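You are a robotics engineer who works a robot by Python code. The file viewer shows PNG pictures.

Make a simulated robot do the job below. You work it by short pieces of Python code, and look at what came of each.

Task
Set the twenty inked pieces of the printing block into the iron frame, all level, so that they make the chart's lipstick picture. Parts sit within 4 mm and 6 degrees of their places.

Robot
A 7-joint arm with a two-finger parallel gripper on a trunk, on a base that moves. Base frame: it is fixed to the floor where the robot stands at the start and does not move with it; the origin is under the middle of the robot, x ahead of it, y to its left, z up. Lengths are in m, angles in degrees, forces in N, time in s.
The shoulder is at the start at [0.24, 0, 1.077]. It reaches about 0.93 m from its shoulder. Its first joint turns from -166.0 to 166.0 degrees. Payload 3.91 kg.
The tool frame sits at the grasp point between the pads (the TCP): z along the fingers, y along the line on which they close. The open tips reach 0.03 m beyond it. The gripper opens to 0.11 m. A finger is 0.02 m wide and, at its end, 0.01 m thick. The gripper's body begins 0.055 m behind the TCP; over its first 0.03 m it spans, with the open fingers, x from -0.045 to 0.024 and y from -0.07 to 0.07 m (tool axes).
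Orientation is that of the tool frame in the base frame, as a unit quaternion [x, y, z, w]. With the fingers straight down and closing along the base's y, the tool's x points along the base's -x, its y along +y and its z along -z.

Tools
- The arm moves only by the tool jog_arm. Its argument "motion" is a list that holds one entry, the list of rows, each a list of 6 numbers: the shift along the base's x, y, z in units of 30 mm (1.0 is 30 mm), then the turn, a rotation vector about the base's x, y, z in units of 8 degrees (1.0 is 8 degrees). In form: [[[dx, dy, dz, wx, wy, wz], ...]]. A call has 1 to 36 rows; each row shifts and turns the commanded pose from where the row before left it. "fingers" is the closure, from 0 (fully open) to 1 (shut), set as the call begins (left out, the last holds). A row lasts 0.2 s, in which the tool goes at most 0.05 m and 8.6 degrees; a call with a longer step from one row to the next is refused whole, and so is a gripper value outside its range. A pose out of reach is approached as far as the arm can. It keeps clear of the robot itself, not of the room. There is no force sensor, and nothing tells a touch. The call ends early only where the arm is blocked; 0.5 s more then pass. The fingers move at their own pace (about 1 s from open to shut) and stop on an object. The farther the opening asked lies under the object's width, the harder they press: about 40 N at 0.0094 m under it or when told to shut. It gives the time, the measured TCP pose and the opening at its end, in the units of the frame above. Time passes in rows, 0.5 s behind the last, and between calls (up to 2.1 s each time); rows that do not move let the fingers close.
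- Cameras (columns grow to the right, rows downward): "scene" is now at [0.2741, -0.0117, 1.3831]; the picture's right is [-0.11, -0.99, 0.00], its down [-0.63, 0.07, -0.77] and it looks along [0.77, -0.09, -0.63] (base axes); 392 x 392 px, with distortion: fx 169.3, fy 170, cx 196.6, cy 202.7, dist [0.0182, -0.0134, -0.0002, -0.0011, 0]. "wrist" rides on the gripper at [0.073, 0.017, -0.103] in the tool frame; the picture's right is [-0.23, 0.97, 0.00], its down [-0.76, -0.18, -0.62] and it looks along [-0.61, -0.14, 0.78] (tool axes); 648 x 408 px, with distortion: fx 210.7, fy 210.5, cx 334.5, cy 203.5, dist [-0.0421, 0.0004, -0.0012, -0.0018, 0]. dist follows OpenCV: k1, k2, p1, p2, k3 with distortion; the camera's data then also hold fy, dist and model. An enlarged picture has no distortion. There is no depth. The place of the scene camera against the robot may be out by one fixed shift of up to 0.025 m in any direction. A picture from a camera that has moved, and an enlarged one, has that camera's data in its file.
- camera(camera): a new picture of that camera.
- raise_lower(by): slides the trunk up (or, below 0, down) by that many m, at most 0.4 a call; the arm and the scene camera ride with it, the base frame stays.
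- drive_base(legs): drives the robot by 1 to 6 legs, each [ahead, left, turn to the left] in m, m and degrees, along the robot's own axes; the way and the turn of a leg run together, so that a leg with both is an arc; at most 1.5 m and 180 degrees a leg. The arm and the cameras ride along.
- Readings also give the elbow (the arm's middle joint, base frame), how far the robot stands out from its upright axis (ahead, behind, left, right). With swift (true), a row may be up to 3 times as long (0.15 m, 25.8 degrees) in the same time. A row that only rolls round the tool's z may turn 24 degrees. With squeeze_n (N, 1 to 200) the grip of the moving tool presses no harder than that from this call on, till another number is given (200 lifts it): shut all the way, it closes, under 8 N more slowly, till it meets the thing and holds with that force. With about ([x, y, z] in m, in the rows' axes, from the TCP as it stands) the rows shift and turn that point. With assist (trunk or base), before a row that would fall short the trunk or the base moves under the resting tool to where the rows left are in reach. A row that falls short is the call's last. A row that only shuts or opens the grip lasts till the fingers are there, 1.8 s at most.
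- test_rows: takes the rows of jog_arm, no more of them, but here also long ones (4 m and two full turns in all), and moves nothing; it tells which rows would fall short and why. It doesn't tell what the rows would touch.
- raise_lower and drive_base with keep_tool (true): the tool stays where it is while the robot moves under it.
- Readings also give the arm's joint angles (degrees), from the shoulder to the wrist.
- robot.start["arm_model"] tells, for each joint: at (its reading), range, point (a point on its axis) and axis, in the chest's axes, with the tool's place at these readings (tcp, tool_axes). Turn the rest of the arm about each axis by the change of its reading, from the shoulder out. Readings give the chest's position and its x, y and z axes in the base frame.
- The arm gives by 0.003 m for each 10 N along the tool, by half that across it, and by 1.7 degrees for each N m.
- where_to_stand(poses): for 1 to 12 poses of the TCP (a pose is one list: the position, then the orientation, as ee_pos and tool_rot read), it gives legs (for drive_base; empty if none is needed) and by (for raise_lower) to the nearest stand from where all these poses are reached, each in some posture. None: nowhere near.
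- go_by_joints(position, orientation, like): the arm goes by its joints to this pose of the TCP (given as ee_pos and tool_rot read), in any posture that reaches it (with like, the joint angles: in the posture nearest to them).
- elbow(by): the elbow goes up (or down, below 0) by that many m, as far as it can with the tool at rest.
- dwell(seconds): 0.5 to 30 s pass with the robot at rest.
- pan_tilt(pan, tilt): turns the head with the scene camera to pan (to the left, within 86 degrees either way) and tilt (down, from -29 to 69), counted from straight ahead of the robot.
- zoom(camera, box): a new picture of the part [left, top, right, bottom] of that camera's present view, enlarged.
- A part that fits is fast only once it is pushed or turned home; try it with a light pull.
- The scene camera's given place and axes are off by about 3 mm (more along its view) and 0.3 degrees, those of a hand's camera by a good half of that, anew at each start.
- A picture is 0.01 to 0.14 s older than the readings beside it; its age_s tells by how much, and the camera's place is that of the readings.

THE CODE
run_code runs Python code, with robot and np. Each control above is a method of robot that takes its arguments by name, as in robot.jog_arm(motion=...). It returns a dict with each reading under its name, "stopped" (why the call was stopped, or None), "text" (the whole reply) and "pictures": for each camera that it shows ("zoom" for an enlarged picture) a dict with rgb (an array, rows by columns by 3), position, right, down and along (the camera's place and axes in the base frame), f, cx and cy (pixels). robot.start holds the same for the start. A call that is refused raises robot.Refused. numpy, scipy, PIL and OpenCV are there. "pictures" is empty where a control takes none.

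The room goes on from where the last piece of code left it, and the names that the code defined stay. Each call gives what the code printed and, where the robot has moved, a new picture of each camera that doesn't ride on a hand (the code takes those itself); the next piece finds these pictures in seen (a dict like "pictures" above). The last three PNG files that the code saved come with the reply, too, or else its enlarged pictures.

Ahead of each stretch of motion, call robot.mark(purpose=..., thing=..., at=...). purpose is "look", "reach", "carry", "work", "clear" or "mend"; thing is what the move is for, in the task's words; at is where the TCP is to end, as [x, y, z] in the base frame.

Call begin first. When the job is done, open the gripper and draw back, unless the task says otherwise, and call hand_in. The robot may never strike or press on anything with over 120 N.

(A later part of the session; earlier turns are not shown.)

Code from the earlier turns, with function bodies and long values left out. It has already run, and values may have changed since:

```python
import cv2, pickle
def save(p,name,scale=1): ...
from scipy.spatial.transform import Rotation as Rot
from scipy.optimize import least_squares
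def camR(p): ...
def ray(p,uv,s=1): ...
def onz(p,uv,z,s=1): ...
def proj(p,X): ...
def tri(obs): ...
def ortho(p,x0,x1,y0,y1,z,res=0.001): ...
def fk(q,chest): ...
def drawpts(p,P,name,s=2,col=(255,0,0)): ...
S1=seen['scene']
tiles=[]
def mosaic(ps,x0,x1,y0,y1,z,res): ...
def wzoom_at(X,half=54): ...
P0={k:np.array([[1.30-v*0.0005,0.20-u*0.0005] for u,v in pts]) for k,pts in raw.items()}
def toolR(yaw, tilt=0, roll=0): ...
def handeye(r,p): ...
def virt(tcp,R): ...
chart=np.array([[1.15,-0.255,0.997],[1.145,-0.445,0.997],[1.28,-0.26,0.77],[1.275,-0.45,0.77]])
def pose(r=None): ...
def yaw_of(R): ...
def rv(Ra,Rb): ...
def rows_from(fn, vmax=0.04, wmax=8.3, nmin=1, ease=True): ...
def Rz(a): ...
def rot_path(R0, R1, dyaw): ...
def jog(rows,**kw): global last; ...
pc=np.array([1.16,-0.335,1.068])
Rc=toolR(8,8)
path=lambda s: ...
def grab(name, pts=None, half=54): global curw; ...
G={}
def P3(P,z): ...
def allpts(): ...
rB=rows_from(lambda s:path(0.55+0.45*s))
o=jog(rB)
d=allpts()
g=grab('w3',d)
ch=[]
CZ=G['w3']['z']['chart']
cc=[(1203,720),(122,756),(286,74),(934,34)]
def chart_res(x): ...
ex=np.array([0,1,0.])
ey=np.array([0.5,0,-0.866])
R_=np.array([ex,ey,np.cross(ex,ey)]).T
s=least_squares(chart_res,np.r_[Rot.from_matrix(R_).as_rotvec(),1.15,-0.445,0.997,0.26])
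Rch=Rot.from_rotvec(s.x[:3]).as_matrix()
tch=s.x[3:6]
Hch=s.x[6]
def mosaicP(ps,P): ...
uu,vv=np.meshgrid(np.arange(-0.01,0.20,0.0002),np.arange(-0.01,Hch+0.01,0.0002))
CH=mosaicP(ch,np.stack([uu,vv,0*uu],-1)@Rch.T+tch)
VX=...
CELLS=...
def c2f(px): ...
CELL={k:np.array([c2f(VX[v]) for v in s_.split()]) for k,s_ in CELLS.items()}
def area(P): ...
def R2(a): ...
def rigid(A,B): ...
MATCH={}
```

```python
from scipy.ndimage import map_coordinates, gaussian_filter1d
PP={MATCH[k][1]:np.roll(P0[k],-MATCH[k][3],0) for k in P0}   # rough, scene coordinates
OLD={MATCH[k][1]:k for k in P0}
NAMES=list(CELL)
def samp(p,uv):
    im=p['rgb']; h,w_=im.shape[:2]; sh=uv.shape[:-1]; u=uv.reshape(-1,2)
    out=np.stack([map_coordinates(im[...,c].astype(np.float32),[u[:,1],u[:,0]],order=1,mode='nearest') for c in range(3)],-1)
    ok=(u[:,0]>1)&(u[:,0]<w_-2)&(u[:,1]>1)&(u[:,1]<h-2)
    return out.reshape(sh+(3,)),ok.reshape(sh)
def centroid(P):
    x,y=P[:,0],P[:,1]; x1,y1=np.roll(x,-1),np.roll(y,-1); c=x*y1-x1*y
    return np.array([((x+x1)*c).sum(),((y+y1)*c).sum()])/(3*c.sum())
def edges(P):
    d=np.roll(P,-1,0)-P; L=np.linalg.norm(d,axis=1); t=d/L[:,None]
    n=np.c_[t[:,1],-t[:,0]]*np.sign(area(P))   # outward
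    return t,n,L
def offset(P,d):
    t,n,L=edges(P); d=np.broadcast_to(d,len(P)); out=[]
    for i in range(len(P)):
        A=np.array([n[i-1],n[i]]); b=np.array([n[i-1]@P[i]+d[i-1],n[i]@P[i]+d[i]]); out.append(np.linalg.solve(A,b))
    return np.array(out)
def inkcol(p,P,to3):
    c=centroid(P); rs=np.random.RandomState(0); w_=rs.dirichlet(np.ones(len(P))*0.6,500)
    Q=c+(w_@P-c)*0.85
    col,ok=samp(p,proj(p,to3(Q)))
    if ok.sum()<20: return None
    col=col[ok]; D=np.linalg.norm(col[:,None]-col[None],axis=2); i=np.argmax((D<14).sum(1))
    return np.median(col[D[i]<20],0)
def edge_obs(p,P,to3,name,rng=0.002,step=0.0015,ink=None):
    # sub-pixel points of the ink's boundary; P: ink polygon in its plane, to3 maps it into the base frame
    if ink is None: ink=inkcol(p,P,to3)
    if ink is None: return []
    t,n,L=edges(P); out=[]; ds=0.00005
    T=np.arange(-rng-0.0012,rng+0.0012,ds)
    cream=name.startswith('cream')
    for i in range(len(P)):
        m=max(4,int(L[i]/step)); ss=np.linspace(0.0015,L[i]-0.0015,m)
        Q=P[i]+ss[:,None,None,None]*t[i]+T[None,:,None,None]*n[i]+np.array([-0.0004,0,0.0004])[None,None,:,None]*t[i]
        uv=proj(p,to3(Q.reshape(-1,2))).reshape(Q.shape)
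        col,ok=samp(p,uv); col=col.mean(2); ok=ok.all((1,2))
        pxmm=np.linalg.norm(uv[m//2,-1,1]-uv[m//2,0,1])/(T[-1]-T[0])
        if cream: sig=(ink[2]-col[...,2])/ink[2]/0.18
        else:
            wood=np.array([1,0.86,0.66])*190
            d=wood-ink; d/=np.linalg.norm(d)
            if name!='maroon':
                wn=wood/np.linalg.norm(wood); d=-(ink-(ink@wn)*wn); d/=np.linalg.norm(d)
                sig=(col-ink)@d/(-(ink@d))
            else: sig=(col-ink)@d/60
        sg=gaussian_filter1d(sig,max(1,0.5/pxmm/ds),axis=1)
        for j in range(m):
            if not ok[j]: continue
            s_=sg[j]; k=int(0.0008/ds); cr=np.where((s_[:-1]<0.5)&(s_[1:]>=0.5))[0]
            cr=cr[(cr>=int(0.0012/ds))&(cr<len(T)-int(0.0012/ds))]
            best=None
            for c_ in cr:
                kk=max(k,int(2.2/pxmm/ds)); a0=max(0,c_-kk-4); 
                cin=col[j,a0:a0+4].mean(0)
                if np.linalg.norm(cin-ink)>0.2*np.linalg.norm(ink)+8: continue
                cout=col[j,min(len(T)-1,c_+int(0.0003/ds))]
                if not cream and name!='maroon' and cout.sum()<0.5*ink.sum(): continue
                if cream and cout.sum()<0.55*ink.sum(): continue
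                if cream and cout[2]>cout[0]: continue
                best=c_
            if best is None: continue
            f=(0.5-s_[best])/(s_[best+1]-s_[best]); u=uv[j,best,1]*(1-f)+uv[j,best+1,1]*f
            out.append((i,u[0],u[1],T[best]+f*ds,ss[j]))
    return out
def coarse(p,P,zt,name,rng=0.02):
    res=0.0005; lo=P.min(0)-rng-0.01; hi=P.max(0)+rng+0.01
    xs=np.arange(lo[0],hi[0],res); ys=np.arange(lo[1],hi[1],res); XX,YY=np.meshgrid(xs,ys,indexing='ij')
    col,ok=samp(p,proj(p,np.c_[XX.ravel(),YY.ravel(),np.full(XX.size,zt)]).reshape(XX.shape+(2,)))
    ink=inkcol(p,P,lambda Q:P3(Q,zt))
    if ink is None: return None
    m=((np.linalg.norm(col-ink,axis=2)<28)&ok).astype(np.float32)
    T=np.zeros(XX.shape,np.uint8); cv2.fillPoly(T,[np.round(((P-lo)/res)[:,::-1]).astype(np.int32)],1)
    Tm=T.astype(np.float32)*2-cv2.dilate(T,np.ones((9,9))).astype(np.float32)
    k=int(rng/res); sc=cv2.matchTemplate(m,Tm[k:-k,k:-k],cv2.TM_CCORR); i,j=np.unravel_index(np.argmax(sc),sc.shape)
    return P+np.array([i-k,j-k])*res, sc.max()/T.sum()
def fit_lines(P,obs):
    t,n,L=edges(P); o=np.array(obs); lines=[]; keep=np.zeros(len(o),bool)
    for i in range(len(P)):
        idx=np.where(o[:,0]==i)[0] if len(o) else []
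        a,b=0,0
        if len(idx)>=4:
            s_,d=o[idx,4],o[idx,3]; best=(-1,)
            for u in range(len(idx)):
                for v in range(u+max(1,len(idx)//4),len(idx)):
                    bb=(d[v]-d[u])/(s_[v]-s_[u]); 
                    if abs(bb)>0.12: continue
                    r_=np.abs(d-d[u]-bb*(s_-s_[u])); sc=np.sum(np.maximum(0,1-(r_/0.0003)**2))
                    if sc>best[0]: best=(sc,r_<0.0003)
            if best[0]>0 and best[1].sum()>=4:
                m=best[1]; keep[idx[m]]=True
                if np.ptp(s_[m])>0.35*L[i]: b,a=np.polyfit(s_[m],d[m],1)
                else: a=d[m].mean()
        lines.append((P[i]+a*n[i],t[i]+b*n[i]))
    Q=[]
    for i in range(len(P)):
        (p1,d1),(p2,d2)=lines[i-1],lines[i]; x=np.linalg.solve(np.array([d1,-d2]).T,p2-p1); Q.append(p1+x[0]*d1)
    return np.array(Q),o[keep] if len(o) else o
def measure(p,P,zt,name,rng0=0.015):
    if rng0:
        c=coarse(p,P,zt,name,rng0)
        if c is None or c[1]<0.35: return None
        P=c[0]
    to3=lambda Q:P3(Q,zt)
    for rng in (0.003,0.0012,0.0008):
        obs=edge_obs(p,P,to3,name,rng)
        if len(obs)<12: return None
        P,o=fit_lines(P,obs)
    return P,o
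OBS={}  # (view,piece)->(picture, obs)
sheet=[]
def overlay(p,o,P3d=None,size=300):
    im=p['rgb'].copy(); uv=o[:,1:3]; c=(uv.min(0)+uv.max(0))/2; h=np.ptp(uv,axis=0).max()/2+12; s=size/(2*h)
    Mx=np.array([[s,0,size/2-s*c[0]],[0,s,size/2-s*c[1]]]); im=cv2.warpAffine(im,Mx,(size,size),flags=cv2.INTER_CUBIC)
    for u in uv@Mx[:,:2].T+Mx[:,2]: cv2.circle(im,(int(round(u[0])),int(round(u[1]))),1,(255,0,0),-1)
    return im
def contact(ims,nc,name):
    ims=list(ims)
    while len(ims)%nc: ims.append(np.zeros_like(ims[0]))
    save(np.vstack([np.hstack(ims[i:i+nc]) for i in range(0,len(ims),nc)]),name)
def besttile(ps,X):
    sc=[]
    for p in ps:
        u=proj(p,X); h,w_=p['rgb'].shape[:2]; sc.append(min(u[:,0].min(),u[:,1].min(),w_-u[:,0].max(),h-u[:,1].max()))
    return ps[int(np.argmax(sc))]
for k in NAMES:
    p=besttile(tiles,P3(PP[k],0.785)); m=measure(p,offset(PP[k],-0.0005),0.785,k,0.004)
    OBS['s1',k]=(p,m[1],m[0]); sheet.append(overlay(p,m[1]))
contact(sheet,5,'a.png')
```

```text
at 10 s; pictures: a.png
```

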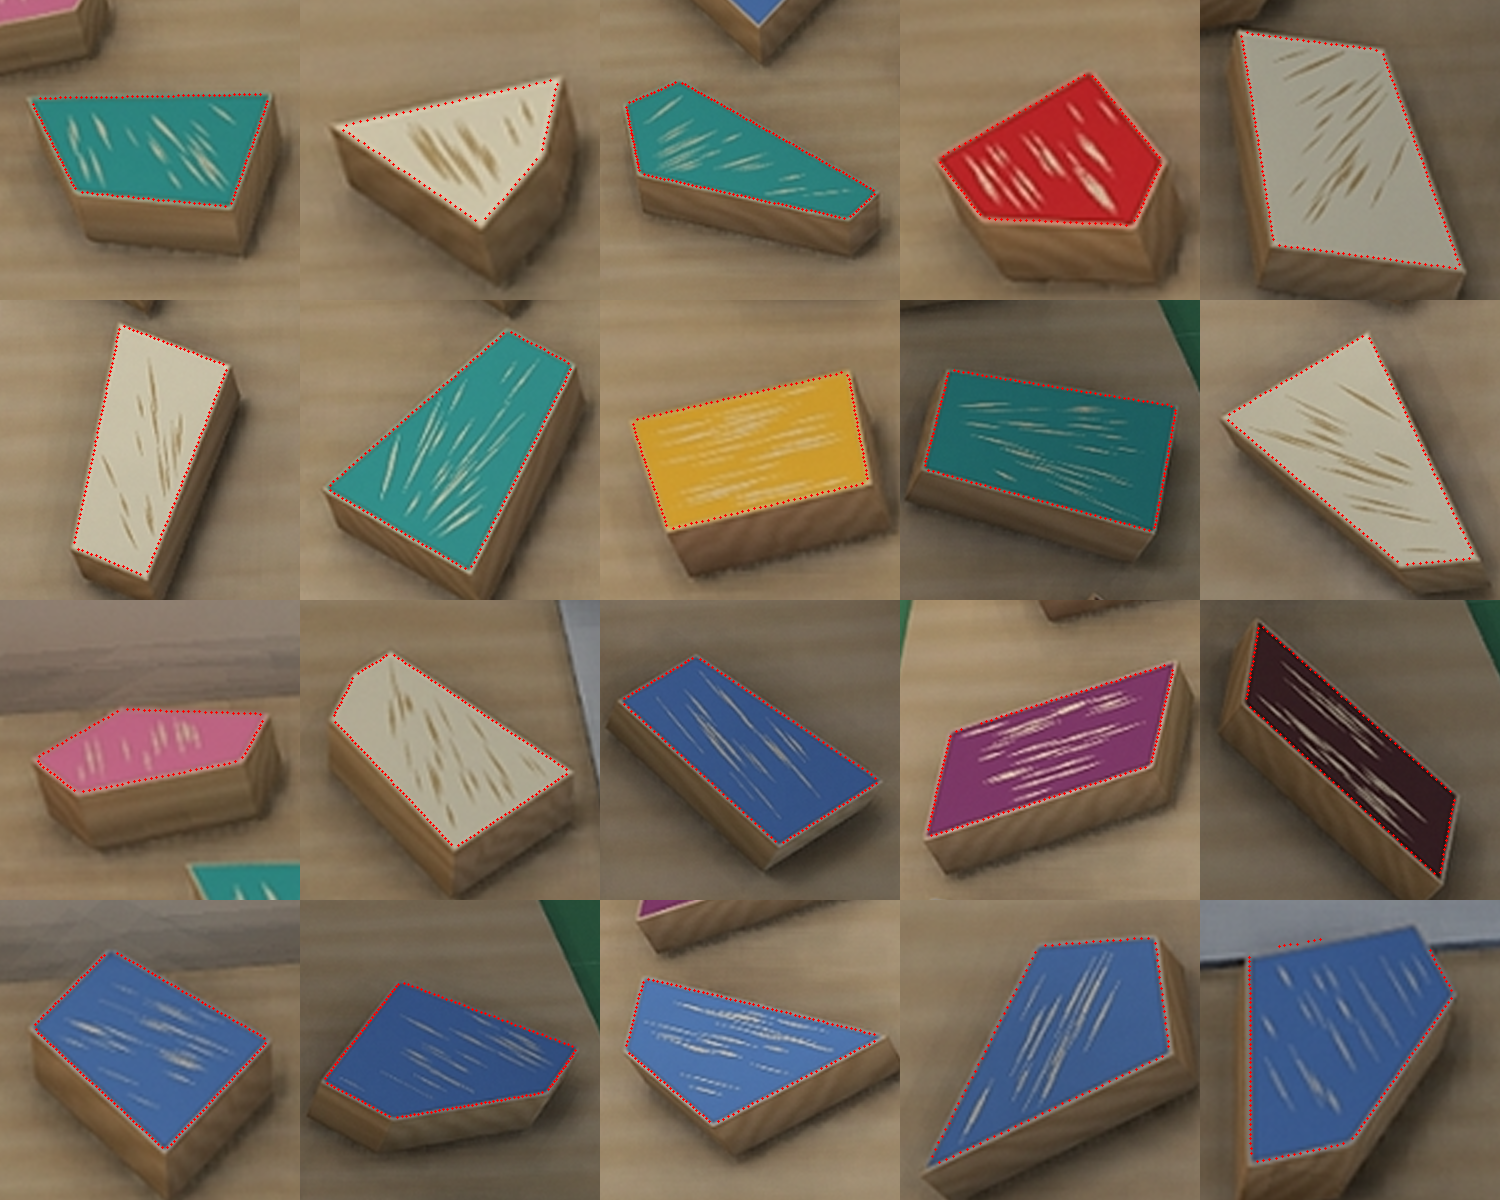

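```python
ZT=0.792
def guess(k):
    P=OBS['s1',k][2] if k!='blueBR' else offset(PP[k],-0.0005)
    c=np.array([0.5433,-0.089]); return (P-c)*1.02+c
for vn in ['w1','w2','w3']:
    sheet=[]
    for k in NAMES:
        p=G[vn]['z'].get(OLD[k])
        if p is None: continue
        try: m=measure(p,guess(k),ZT,k,0.015)
        except Exception as e: m=None
        if m is None or len(m[1])<25: continue
        OBS[vn,k]=(p,m[1],m[0]); im=overlay(p,m[1]); cv2.putText(im,k,(5,20),0,0.6,(255,255,255),2); sheet.append(im)
        print(vn,k,(centroid(m[0])-centroid(guess(k)))*1000,round(np.sqrt(area(m[0])/area(guess(k))),3),len(m[1]))
    contact(sheet,5,vn+'.png')
```

```text
w1 tealTL [-5.9658 -6.4867] 0.991 114
w1 creamT [-4.9667 -5.8543] 0.992 85
w1 tealTR [-6.9433 -5.302 ] 0.991 87
w1 red [-5.2949 -7.6505] 0.984 81
w1 creamL1 [-6.2501 -0.7008] 0.985 150
w1 creamR1 [-3.0151 -5.491 ] 0.99 136
w1 tealL2 [-4.1333 -5.9622] 0.988 145
w1 yellow [-4.1692 -7.4528] 0.984 126
w1 tealR2 [-5.7041  1.564 ] 0.984 157
w1 creamL3 [-1.5173 -4.9217] 0.988 127
w1 blueL4 [-3.5738  0.3528] 0.985 127
w1 purple [-3.4619 -7.204 ] 0.987 137
w1 maroon [-4.1363  2.2718] 0.976 120
w1 blueBL [-6.8804  1.0215] 0.984 147
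w1 blueB1 [-2.553  -7.0372] 0.988 128
w1 blueB2 [-1.1019 -6.5216] 0.986 105
w1 blueBR [-7.2709 -1.0483] 1.0 125
w2 tealTL [-6.2707 -4.3507] 0.98 110
w2 creamT [-3.9101 -4.0188] 0.988 84
w2 tealTR [-6.157  -2.1107] 0.979 157
w2 red [-6.0436 -5.7594] 0.957 63
w2 creamR1 [-0.5637 -3.6758] 0.982 119
w2 tealL2 [-2.6548 -4.1699] 0.979 142
w2 yellow [-3.6093 -6.2751] 0.975 125
w2 pink [-7.3181 -5.391 ] 0.978 78
w2 creamR3 [-7.2138  0.1121] 0.984 136
w2 purple [-1.9897 -6.0602] 0.979 137
w2 blueR4 [-8.612  -2.1046] 0.979 144
w2 blueB1 [-0.6089 -5.819 ] 0.981 124
w3 tealTL [-5.8771 -6.9394] 0.982 134
w3 creamT [-3.5453 -6.61  ] 0.989 84
w3 tealTR [-6.053  -4.7245] 0.981 157
w3 red [-4.8386 -9.0848] 0.977 104
w3 creamL1 [-4.1091  1.0426] 0.979 149
w3 tealL2 [-2.516  -6.5456] 0.981 142
w3 yellow [-3.1037 -8.6381] 0.976 124
w3 pink [-6.8088 -8.2945] 0.977 95
w3 purple [-1.5669 -8.573 ] 0.978 137
w3 blueR4 [-8.3079 -5.0533] 0.98 144
w3 blueBL [-5.2158  3.1989] 0.977 145
w3 blueB1 [-0.3372 -8.1058] 0.982 126
at 10 s; pictures: w1.png, w2.png, w3.png
```

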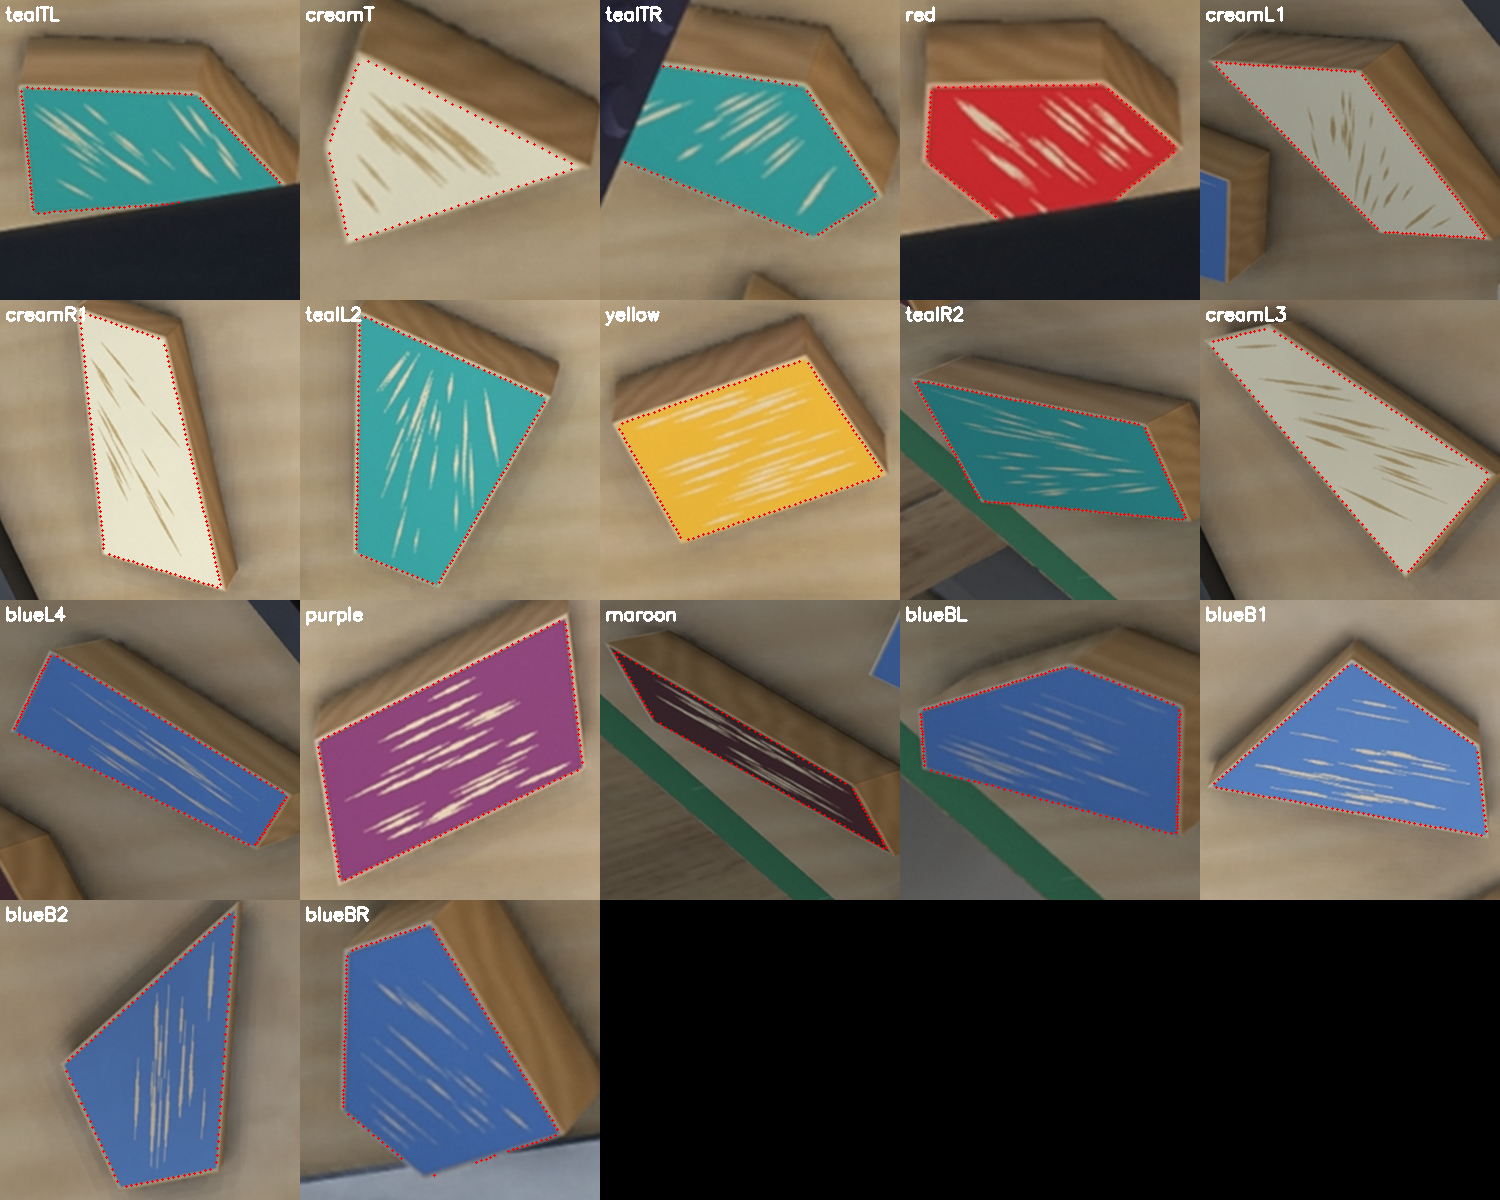

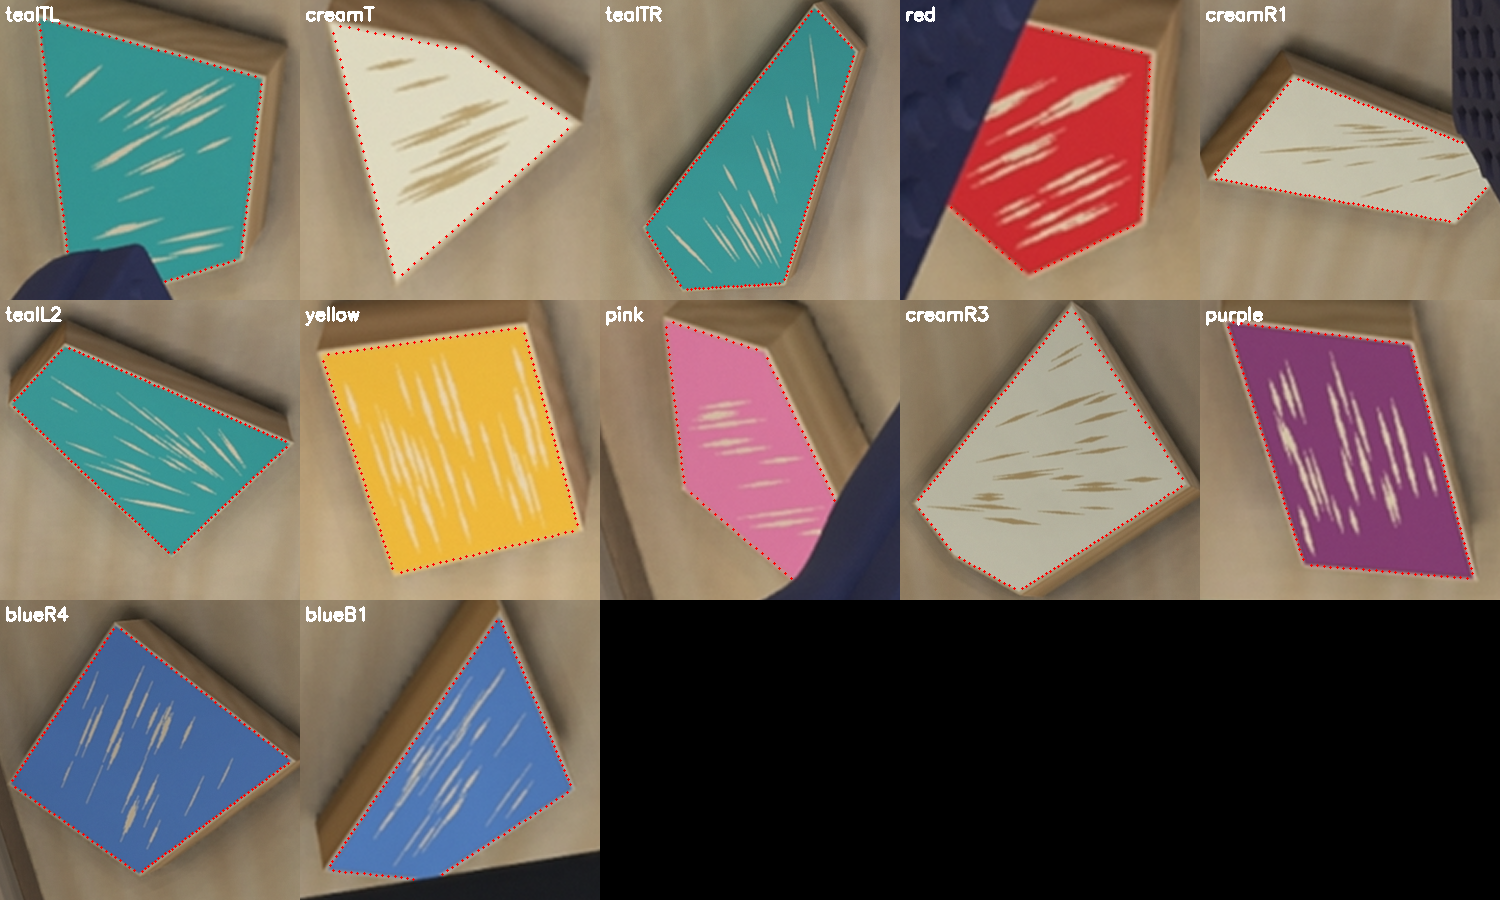

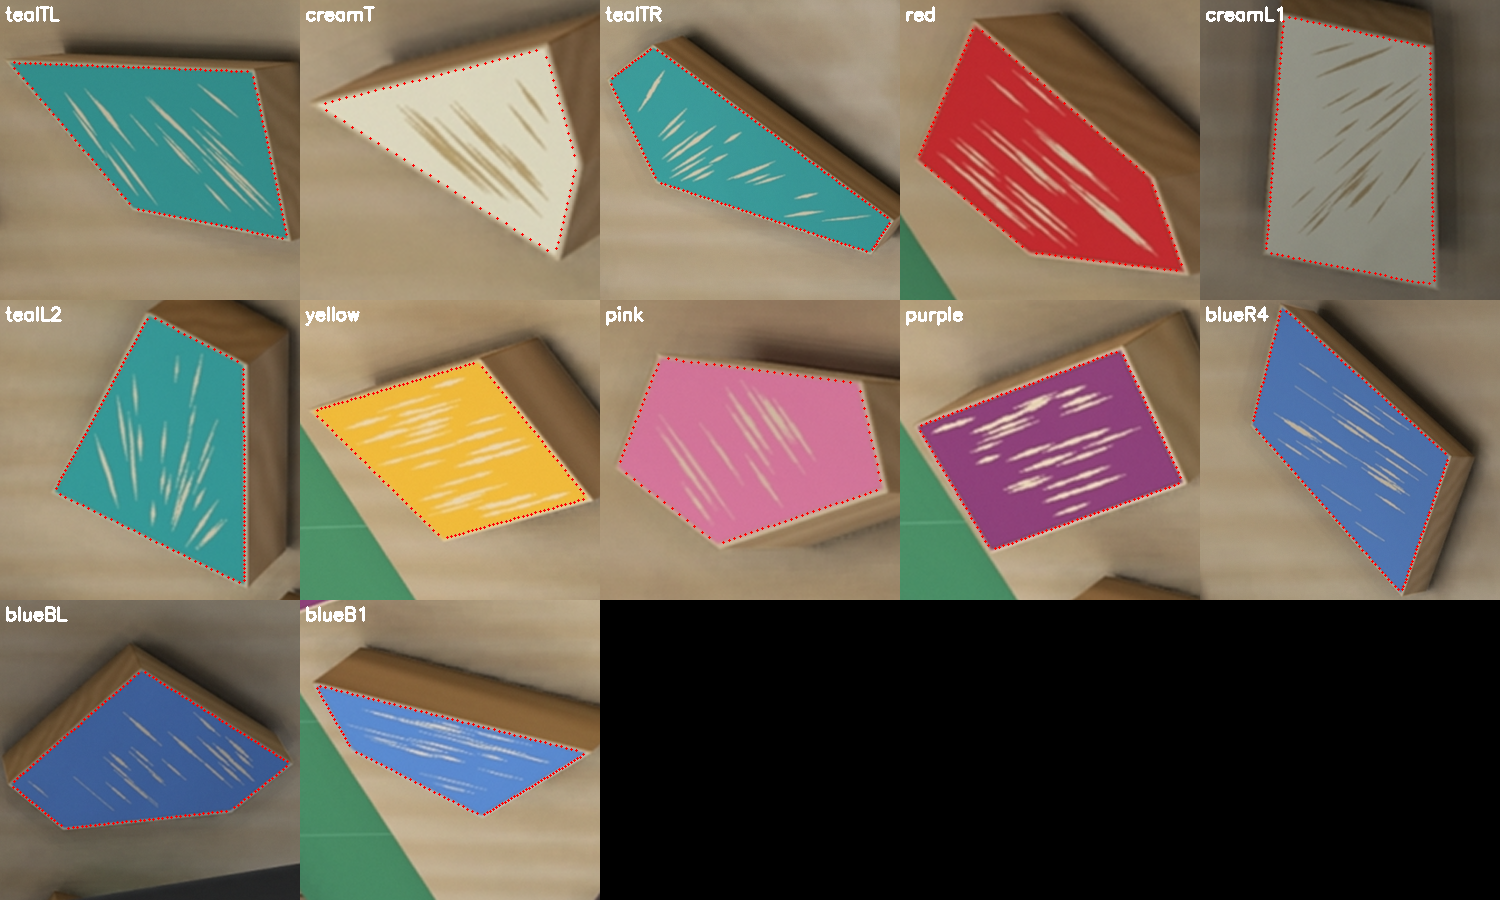

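```python
from scipy.sparse import lil_matrix
def camrays(p,o):  # normalised rays in the camera's own axes
    return ray(p,o[:,1:3])@camR(p)
def orthoR(p):
    U,_,Vt=np.linalg.svd(camR(p)); return U@Vt
VIEWS=['s1','w1','w2','w3']
VP={'s1':S1,'w1':G['w1']['full'],'w2':G['w2']['full'],'w3':G['w3']['full']}
def corrected(vp,d):  # d: shift (camera axes) and turn (camera axes)
    R=orthoR(vp); return vp['position']+R@d[:3], R@Rot.from_rotvec(d[3:]).as_matrix()
def run_ba(OBS,VIEWS,INK0,zt0):
    idx={}; n=0
    for k in NAMES: idx[k]=n; n+=2*len(CELL[k])
    iz=n; n+=1; ih=n; n+=6; iv={}
    for v in VIEWS: iv[v]=n; n+=6
    x0=np.zeros(n)
    for k in NAMES: x0[idx[k]:idx[k]+2*len(CELL[k])]=INK0[k].ravel()
    x0[iz]=zt0
    data=[]
    for (v,k),(p,o,_) in OBS.items():
        if v not in VIEWS: continue
        if k=='blueBR' and v in('s1',): o=o[o[:,0]!=1]
        data.append((v,k,camrays(p,o),o[:,0].astype(int),p['f']))
    def res(x,split=False):
        cams={v:corrected(VP[v],x[iv[v]:iv[v]+6]+(x[ih:ih+6] if v[0]!='s' else 0)) for v in VIEWS}
        out=[]
        for v,k,r_,e,f in data:
            c,R=cams[v]; d=r_@R.T; lam=(x[iz]-c[2])/d[:,2]; X=c[:2]+d[:,:2]*lam[:,None]
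            P=x[idx[k]:idx[k]+2*len(CELL[k])].reshape(-1,2); t,nn,L=edges(P)
            rr=np.sum((X-P[e])*nn[e],1)/(0.0003*(1.5 if v[0]=='s' else 1))
            out.append(rr/(1+rr**2)**0.25)
        if split: return out
        out.append(x[ih:ih+6]/np.r_[[0.0015]*3,[0.003]*3])
        for v in VIEWS: out.append(x[iv[v]:iv[v]+6]/(np.r_[[0.015]*3,[0.005]*3] if v[0]=='s' else np.r_[[0.0006]*3,[0.0015]*3]))
        return np.concatenate(out)
    s=least_squares(res,x0,x_scale=0.001,method='lm')
    x=s.x; INK={k:x[idx[k]:idx[k]+2*len(CELL[k])].reshape(-1,2) for k in NAMES}
    print('z',x[iz],'he',x[ih:ih+3]*1000,np.degrees(x[ih+3:ih+6]))
    cov=np.linalg.inv(s.jac.T@s.jac); print('sd z',np.sqrt(cov[iz,iz]))
    rr=res(x,True); D={}
    for v in VIEWS:
        print(v,x[iv[v]:iv[v]+3]*1000,np.degrees(x[iv[v]+3:iv[v]+6]),'rms',np.sqrt(np.mean(np.concatenate([r_ for r_,d in zip(rr,data) if d[0]==v])**2)))
        D[v]=x[iv[v]:iv[v]+6]+(x[ih:ih+6] if v[0]!='s' else 0)
    return INK,x[iz],x[ih:ih+6],D
INK0={k:guess(k)+[-0.004,-0.004] for k in NAMES}
INK,ZT,HE,DV=run_ba(OBS,VIEWS,INK0,0.79)
def fixcam(p,d):
    c,R=corrected(p,d); q=dict(p); q['position']=c; q['right'],q['down'],q['along']=R.T; return q
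```

```text
z 0.7883060355434943 he [ 1.1085 -1.3809 -0.6887] [ 0.0422  0.0627 -0.1335]
sd z 0.0017460637434955067
s1 [ 4.9793 -4.9062 -7.3955] [ 0.0198 -0.134   0.166 ] rms 0.2618340457223454
w1 [ 0.1801 -0.7747  1.5002] [ 0.0208  0.0201 -0.0151] rms 0.21734854830489078
w2 [ 0.3553  0.1948 -1.0448] [ 0.0099 -0.0503  0.0157] rms 0.15029056343949995
w3 [-0.361   0.3646 -0.5641] [-0.0204  0.0458 -0.0339] rms 0.24047112640586724
at 10 s; pictures: none, as the robot has not moved
```

```python
def ch3(Q):  # frame coords -> chart in space
    u=(525-50)*0.0002-Q[:,1]; v=(695.5-50)*0.0002-Q[:,0]
    return np.c_[u,v,0*u]@Rch.T+tch
# a flat virtual camera for the rectified chart
CHp=dict(rgb=np.clip(CH*1.5,0,255).astype(np.uint8),position=np.array([0,0,10.]),right=np.array([0,-1.,0]),down=np.array([-1.,0,0]),along=np.array([0,0,-1.]),f=50000.,cx=525.,cy=695.5)
CINK={}; COBS={}
for k in NAMES:
    P=offset(CELL[k],-0.001)
    for rng in (0.0012,0.0008):
        P,o=fit_lines(P,edge_obs(CHp,P,lambda Q:P3(Q,0),k,rng))
    CINK[k]=P; COBS[k]=o
# homography chart->true frame coords + rigid pose per piece
def hom(x,Q):
    w_=1+Q@x[3:5]
    return np.c_[Q[:,0]*(1+x[0])+x[2]*Q[:,1],Q[:,1]*(1+x[1])+x[2]*Q[:,0]]/w_[:,None]
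def resh(x,split=False):
    out=[]
    for k in NAMES:
        C=hom(x,CINK[k]); Pk=offset(INK[k],x[5]); th,t,e=rigid(Pk,C); Q=Pk@R2(th).T+t
        tt,nn,L=edges(C); d=np.r_[np.sum((Q-C)*nn,1),np.sum((np.roll(Q,-1,0)-np.roll(C,-1,0))*nn,1)]; out.append(d*1000)
    return out if split else np.concatenate(out)
s=least_squares(resh,np.zeros(6),loss='soft_l1',f_scale=0.2,x_scale=[1e-3,1e-3,1e-3,1e-2,1e-2,1e-4]); print(s.x*[1,1,1,1,1,1000]); HX=s.x
for k,d in zip(NAMES,resh(s.x,True)): print(k,d.round(2))
# textures side by side
ims=[]
for k in ['purple','maroon','yellow']:
    th,t,e=rigid(CINK[k],INK[k]); c=centroid(CINK[k])
    XX,YY=np.meshgrid(c[0]-np.arange(-0.05,0.05,0.0002),c[1]-np.arange(-0.03,0.03,0.0002),indexing='ij'); Q=np.c_[XX.ravel(),YY.ravel()]
    ims.append(samp(CHp,proj(CHp,P3(Q,0)).reshape(XX.shape+(2,)))[0].astype(np.uint8))
    p=fixcam(OBS['w1',k][0],DV['w1'])
    ims.append(samp(p,proj(p,P3(Q@R2(th).T+t,ZT)).reshape(XX.shape+(2,)))[0].astype(np.uint8))
contact(ims,6,'a.png')
```

```text
[ 0.011   0.0003  0.0003  0.0468 -0.0057  0.1637]
tealTL [ 0.07  0.11  0.1   0.01  0.13 -0.02  0.09  0.07]
creamT [ 0.07  0.04  0.04 -0.04 -0.05  0.05  0.05  0.07]
tealTR [ 0.18  0.01  0.07  0.12  0.01  0.11 -0.01  0.14  0.08  0.02]
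red [ 0.02 -0.09 -0.11 -0.   -0.15 -0.02 -0.11 -0.   -0.12 -0.1 ]
creamL1 [-0.09 -0.04 -0.01 -0.43 -0.12 -0.26 -0.18  0.13]
creamR1 [ 0.26  0.   -0.1  -0.13 -0.11 -0.07  0.25  0.06]
tealL2 [ 0.05  0.01 -0.01  0.01  0.01 -0.05  0.09 -0.04]
yellow [-0.28 -0.1  -0.3  -0.18 -0.32 -0.17 -0.3  -0.08]
tealR2 [ 0.13  0.38  0.08  0.17  0.21 -0.05  0.3   0.16]
creamL3 [ 0.12 -0.01 -0.01 -0.11 -0.09  0.02  0.09  0.08]
pink [-0.02  0.06  0.05 -0.01  0.03  0.06  0.02 -0.07  0.07 -0.06]
creamR3 [-0.   -0.18 -0.08 -0.06 -0.12 -0.08 -0.12 -0.05 -0.08 -0.14]
blueL4 [ 0.16  0.05  0.08 -0.01  0.04  0.07  0.11  0.13]
purple [-0.18 -0.04 -0.09 -0.04 -0.16 -0.   -0.25 -0.  ]
maroon [-1.22 -0.23  0.53 -0.23  0.54 -0.22 -1.19 -0.23]
blueR4 [-0.09  0.06 -0.03  0.05  0.01 -0.02 -0.03 -0.01]
blueBL [ 0.22  0.07 -0.04  0.24  0.1   0.13  0.02  0.14  0.22 -0.04]
blueB1 [-0.2  -0.06  0.    0.18  0.06  0.17 -0.13 -0.19]
blueB2 [ 0.04 -0.22 -0.09  0.14 -0.22  0.2  -0.12 -0.07]
blueBR [ 0.03 -0.1   0.27  0.37  0.17  0.09  0.68  0.14 -0.03  0.03]
at 10 s; pictures: a.png
```

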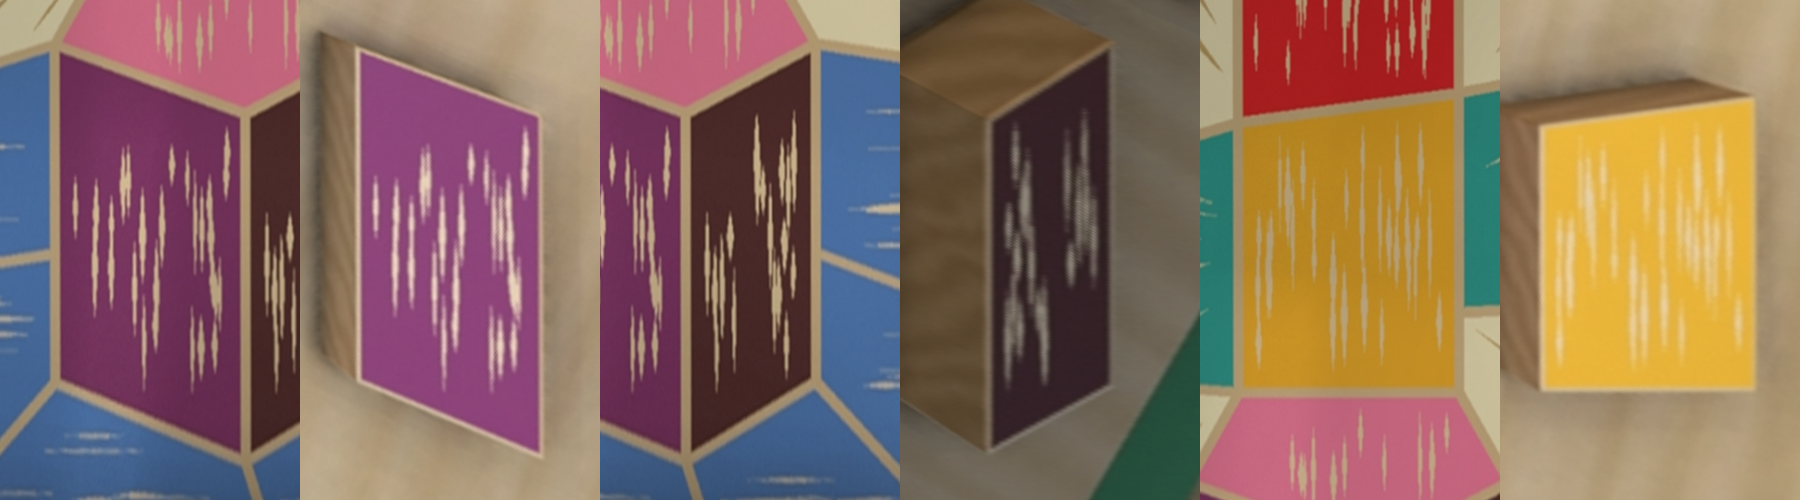

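```python
INK['maroon']=np.roll(INK['maroon'],2,0); PP['maroon']=np.roll(PP['maroon'],2,0)
for (v,k),(p,o,P) in list(OBS.items()):
    if k=='maroon':
        o=o.copy(); o[:,0]=(o[:,0]+2)%4; OBS[v,k]=(p,o,np.roll(P,2,0))
s=least_squares(resh,np.zeros(6),loss='soft_l1',f_scale=0.2,x_scale=[1e-3,1e-3,1e-3,1e-2,1e-2,1e-4]); print(s.x*[1,1,1,1,1,1000]); HX=s.x
print(resh(s.x,True)[NAMES.index('maroon')].round(2))
def bright(im,g=2.2): return np.clip(im.astype(float)*g,0,255).astype(np.uint8)
ims=[]
for v in ['w1','w2']:
    for i in range(4):
        p=G[v]['z'].get('fc%d'%i)
        im=np.zeros((408,648,3),np.uint8)
        if p is not None:
            h,w_=p['rgb'].shape[:2]; im[:min(h,408),:min(w_,648)]=bright(p['rgb'],1.8)[:408,:648]
        ims.append(im)
contact(ims[:4],2,'a.png'); contact(ims[4:],2,'b.png')
```

```text
[ 0.0092 -0.0004  0.0003  0.0442 -0.0063  0.1442]
[-0.32 -0.19 -0.27 -0.28 -0.28 -0.28 -0.31 -0.19]
at 10 s; pictures: a.png, b.png
```

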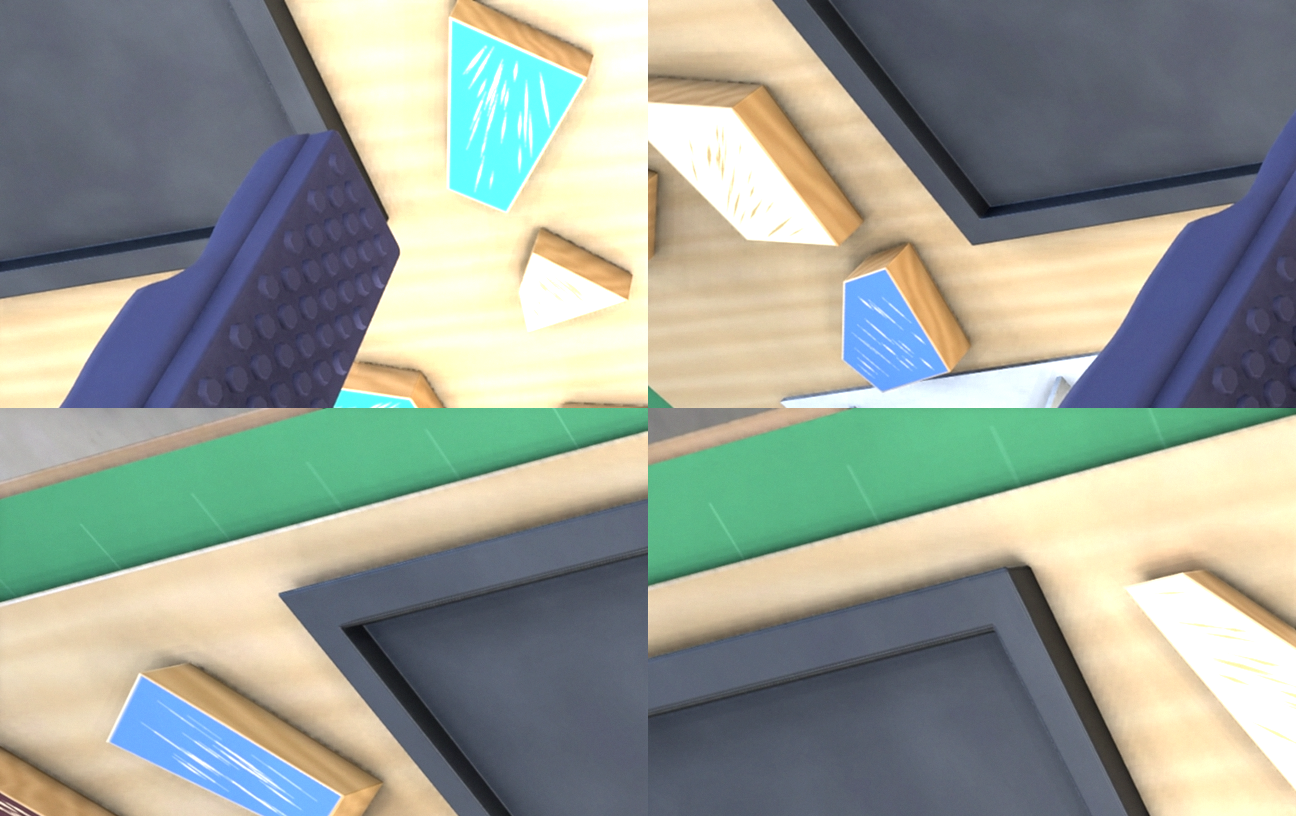

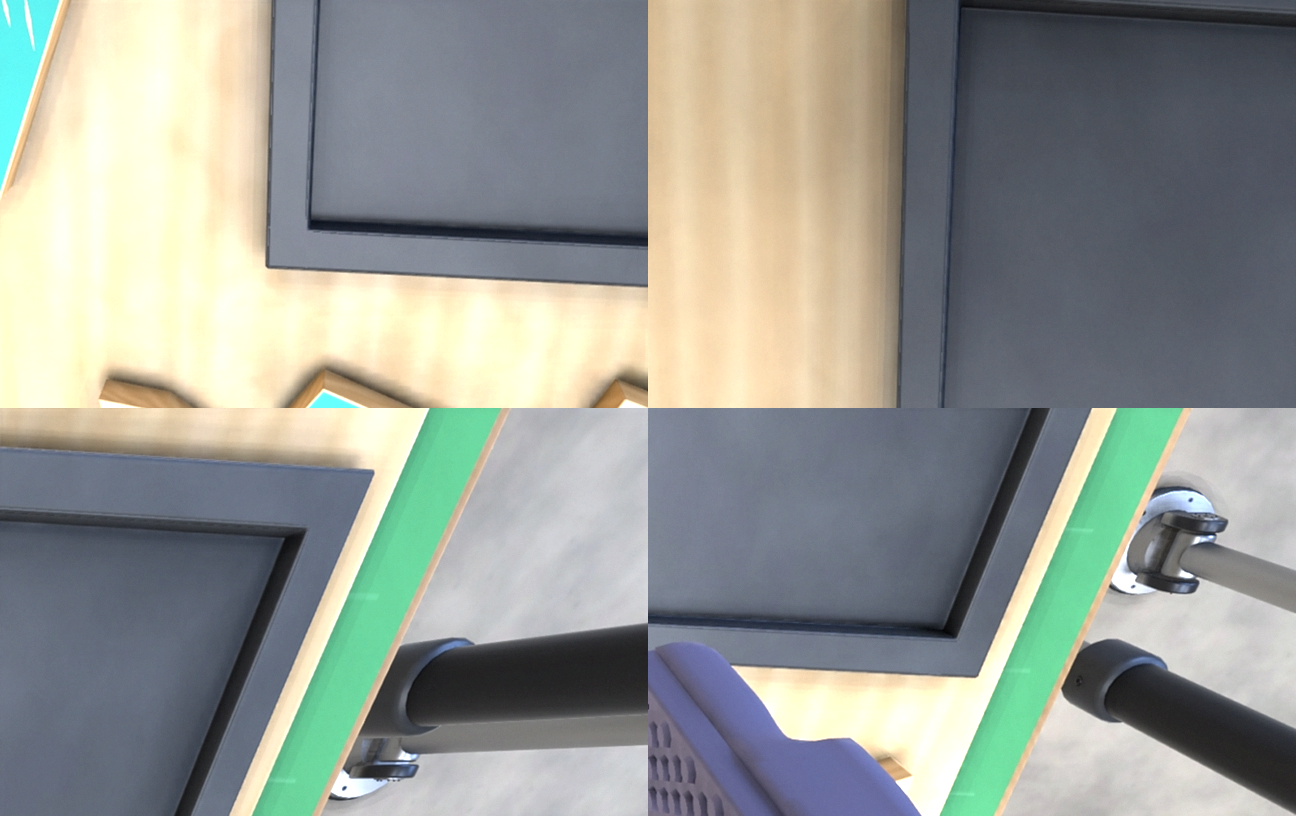

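```python
SG=np.array([[1,1],[1,-1],[-1,-1],[-1,1]])
def fpt(F,i,kind):
    cx,cy,th,a,b,rim,zf,zfl,zb=F
    d=np.array([a,b])+(rim if kind[0]=='o' else 0)
    z_={'ot':zf,'it':zf,'if':zfl,'ob':zb}[kind]
    return np.r_[R2(th)@(SG[i]*d)+[cx,cy],z_]
picks=[('w1',1,'ot',324,243),('w1',1,'it',332,217),('w1',1,'if',342,205),('w1',2,'ot',279,185),('w1',2,'it',341,219),('w1',2,'if',365,217),('w1',3,'ot',358,160),('w1',3,'ob',383,159),('w1',3,'it',347,217),
('w2',0,'ot',267,267),('w2',0,'it',308,229),('w2',0,'if',313,219),('w2',2,'ot',374,64),('w2',2,'it',306,121),('w2',2,'if',285,129),('w2',3,'ot',331,268),('w2',3,'it',309,229),('w2',3,'if',298,221)]
def rf(F): return np.concatenate([proj(fixcam(G[v]['z']['fc%d'%i],DV[v]),fpt(F,i,kd))[0]-[u,w_] for v,i,kd,u,w_ in picks])
s=least_squares(rf,[0.9,-0.15,-0.03,0.13,0.095,0.014,0.78,0.77,0.765],x_scale=0.001,loss='soft_l1'); F=s.x; print(F.round(5),np.degrees(F[2]),s.fun.round(1))
print('tripod foot',onz(G['w2']['full'],[(752,181)],0,1.5))
# views of the edges, straightened: rows run along the edge, columns across it
def strip(p,A,B,nrm,half=0.004,res=0.00005):
    ss=np.linspace(0,1,60); T=np.arange(-half,half,res)
    Q=A+ss[:,None,None]*(B-A)+T[None,:,None]*nrm
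    col,ok=samp(p,proj(p,Q.reshape(-1,3)).reshape(Q.shape[:2]+(2,)))
    return col,ok,T
import matplotlib
```

```text
[ 0.8972 -0.1558 -0.0325  0.13    0.0951  0.013   0.7827  0.7738  0.7671] -1.8612423644717342 [-0.   0.6 -0.2  0.1  0.9  0.1 -0.7  0.8 -0.2 -0.7 -2.7 -3.  -1.1 -0.6 -0.1 -1.9 -2.5  1.9  1.1 -0.5  1.5 -1.2 -3.   1.2 -0.7  0.  -0.5  0.6 -0.7 -0.8 -1.5
  0.2 -1.   0.4 -3.1  0.7]
tripod foot [[0.1193 0.0723 0.    ]]
Traceback (most recent call last):
  File "code24", line 18, in <module>
    import matplotlib
ModuleNotFoundError: No module named 'matplotlib'
at 10 s; pictures: none, as the robot has not moved
```

```python
rowsI=[]
for v in ['w1','w2']:
    ims=[]
    for i in range(4):
        p=G[v]['z'].get('fe%d'%i)
        A=fpt(F,i,'it'); B=fpt(F,(i+1)%4,'it'); d=(B-A); nrm=np.array([-d[1],d[0],0])/np.linalg.norm(d)
        if (nrm[:2]@((A+B)[:2]/2-F[:2]))<0: nrm=-nrm
        if p is None: ims.append(np.zeros((240,800,3),np.uint8)); continue
        p=fixcam(p,DV[v])
        col,ok,T=strip(p,A+0.35*d,A+0.65*d,nrm,0.02); im=cv2.resize(bright(col,2.0),(800,240))
        for tt in (0,F[5]): cv2.line(im,(int((tt+0.02)/0.00005),0),(int((tt+0.02)/0.00005),40),(255,0,0),1)
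        cv2.putText(im,v+' e%d'%i,(5,20),0,0.6,(255,255,255),2); ims.append(im)
    rowsI+=ims
contact(rowsI,2,'a.png')
# piece sides: sample the vertical side plane
ims=[]
for v,k in [('w1','tealR2'),('w1','blueL4'),('w1','creamL1'),('w1','blueBR'),('w3','yellow'),('w3','red'),('w3','purple'),('w3','tealL2')]:
    p=fixcam(OBS[v,k][0],DV[v]); P=offset(INK[k],0.0007); t,n,L=edges(P)
    dirc=p['position'][:2]-centroid(P); i=np.argmax(n@dirc)
    A=np.r_[P[i],ZT-0.012]; B=np.r_[P[(i+1)%len(P)],ZT-0.012]
    col,ok,T=strip(p,A,B,np.array([0,0,-1.]),0.02); im=cv2.resize(bright(col,1.3),(800,200))
    for h in (0,0.02,0.021,0.022,0.023,0.024,0.025): 
        x=int((h-0.012+0.02)/0.00005); cv2.line(im,(x,0),(x,30),(255,0,0),1)
    ims.append(im)
contact(ims,2,'b.png')
```

```text
at 10 s; pictures: a.png, b.png
```

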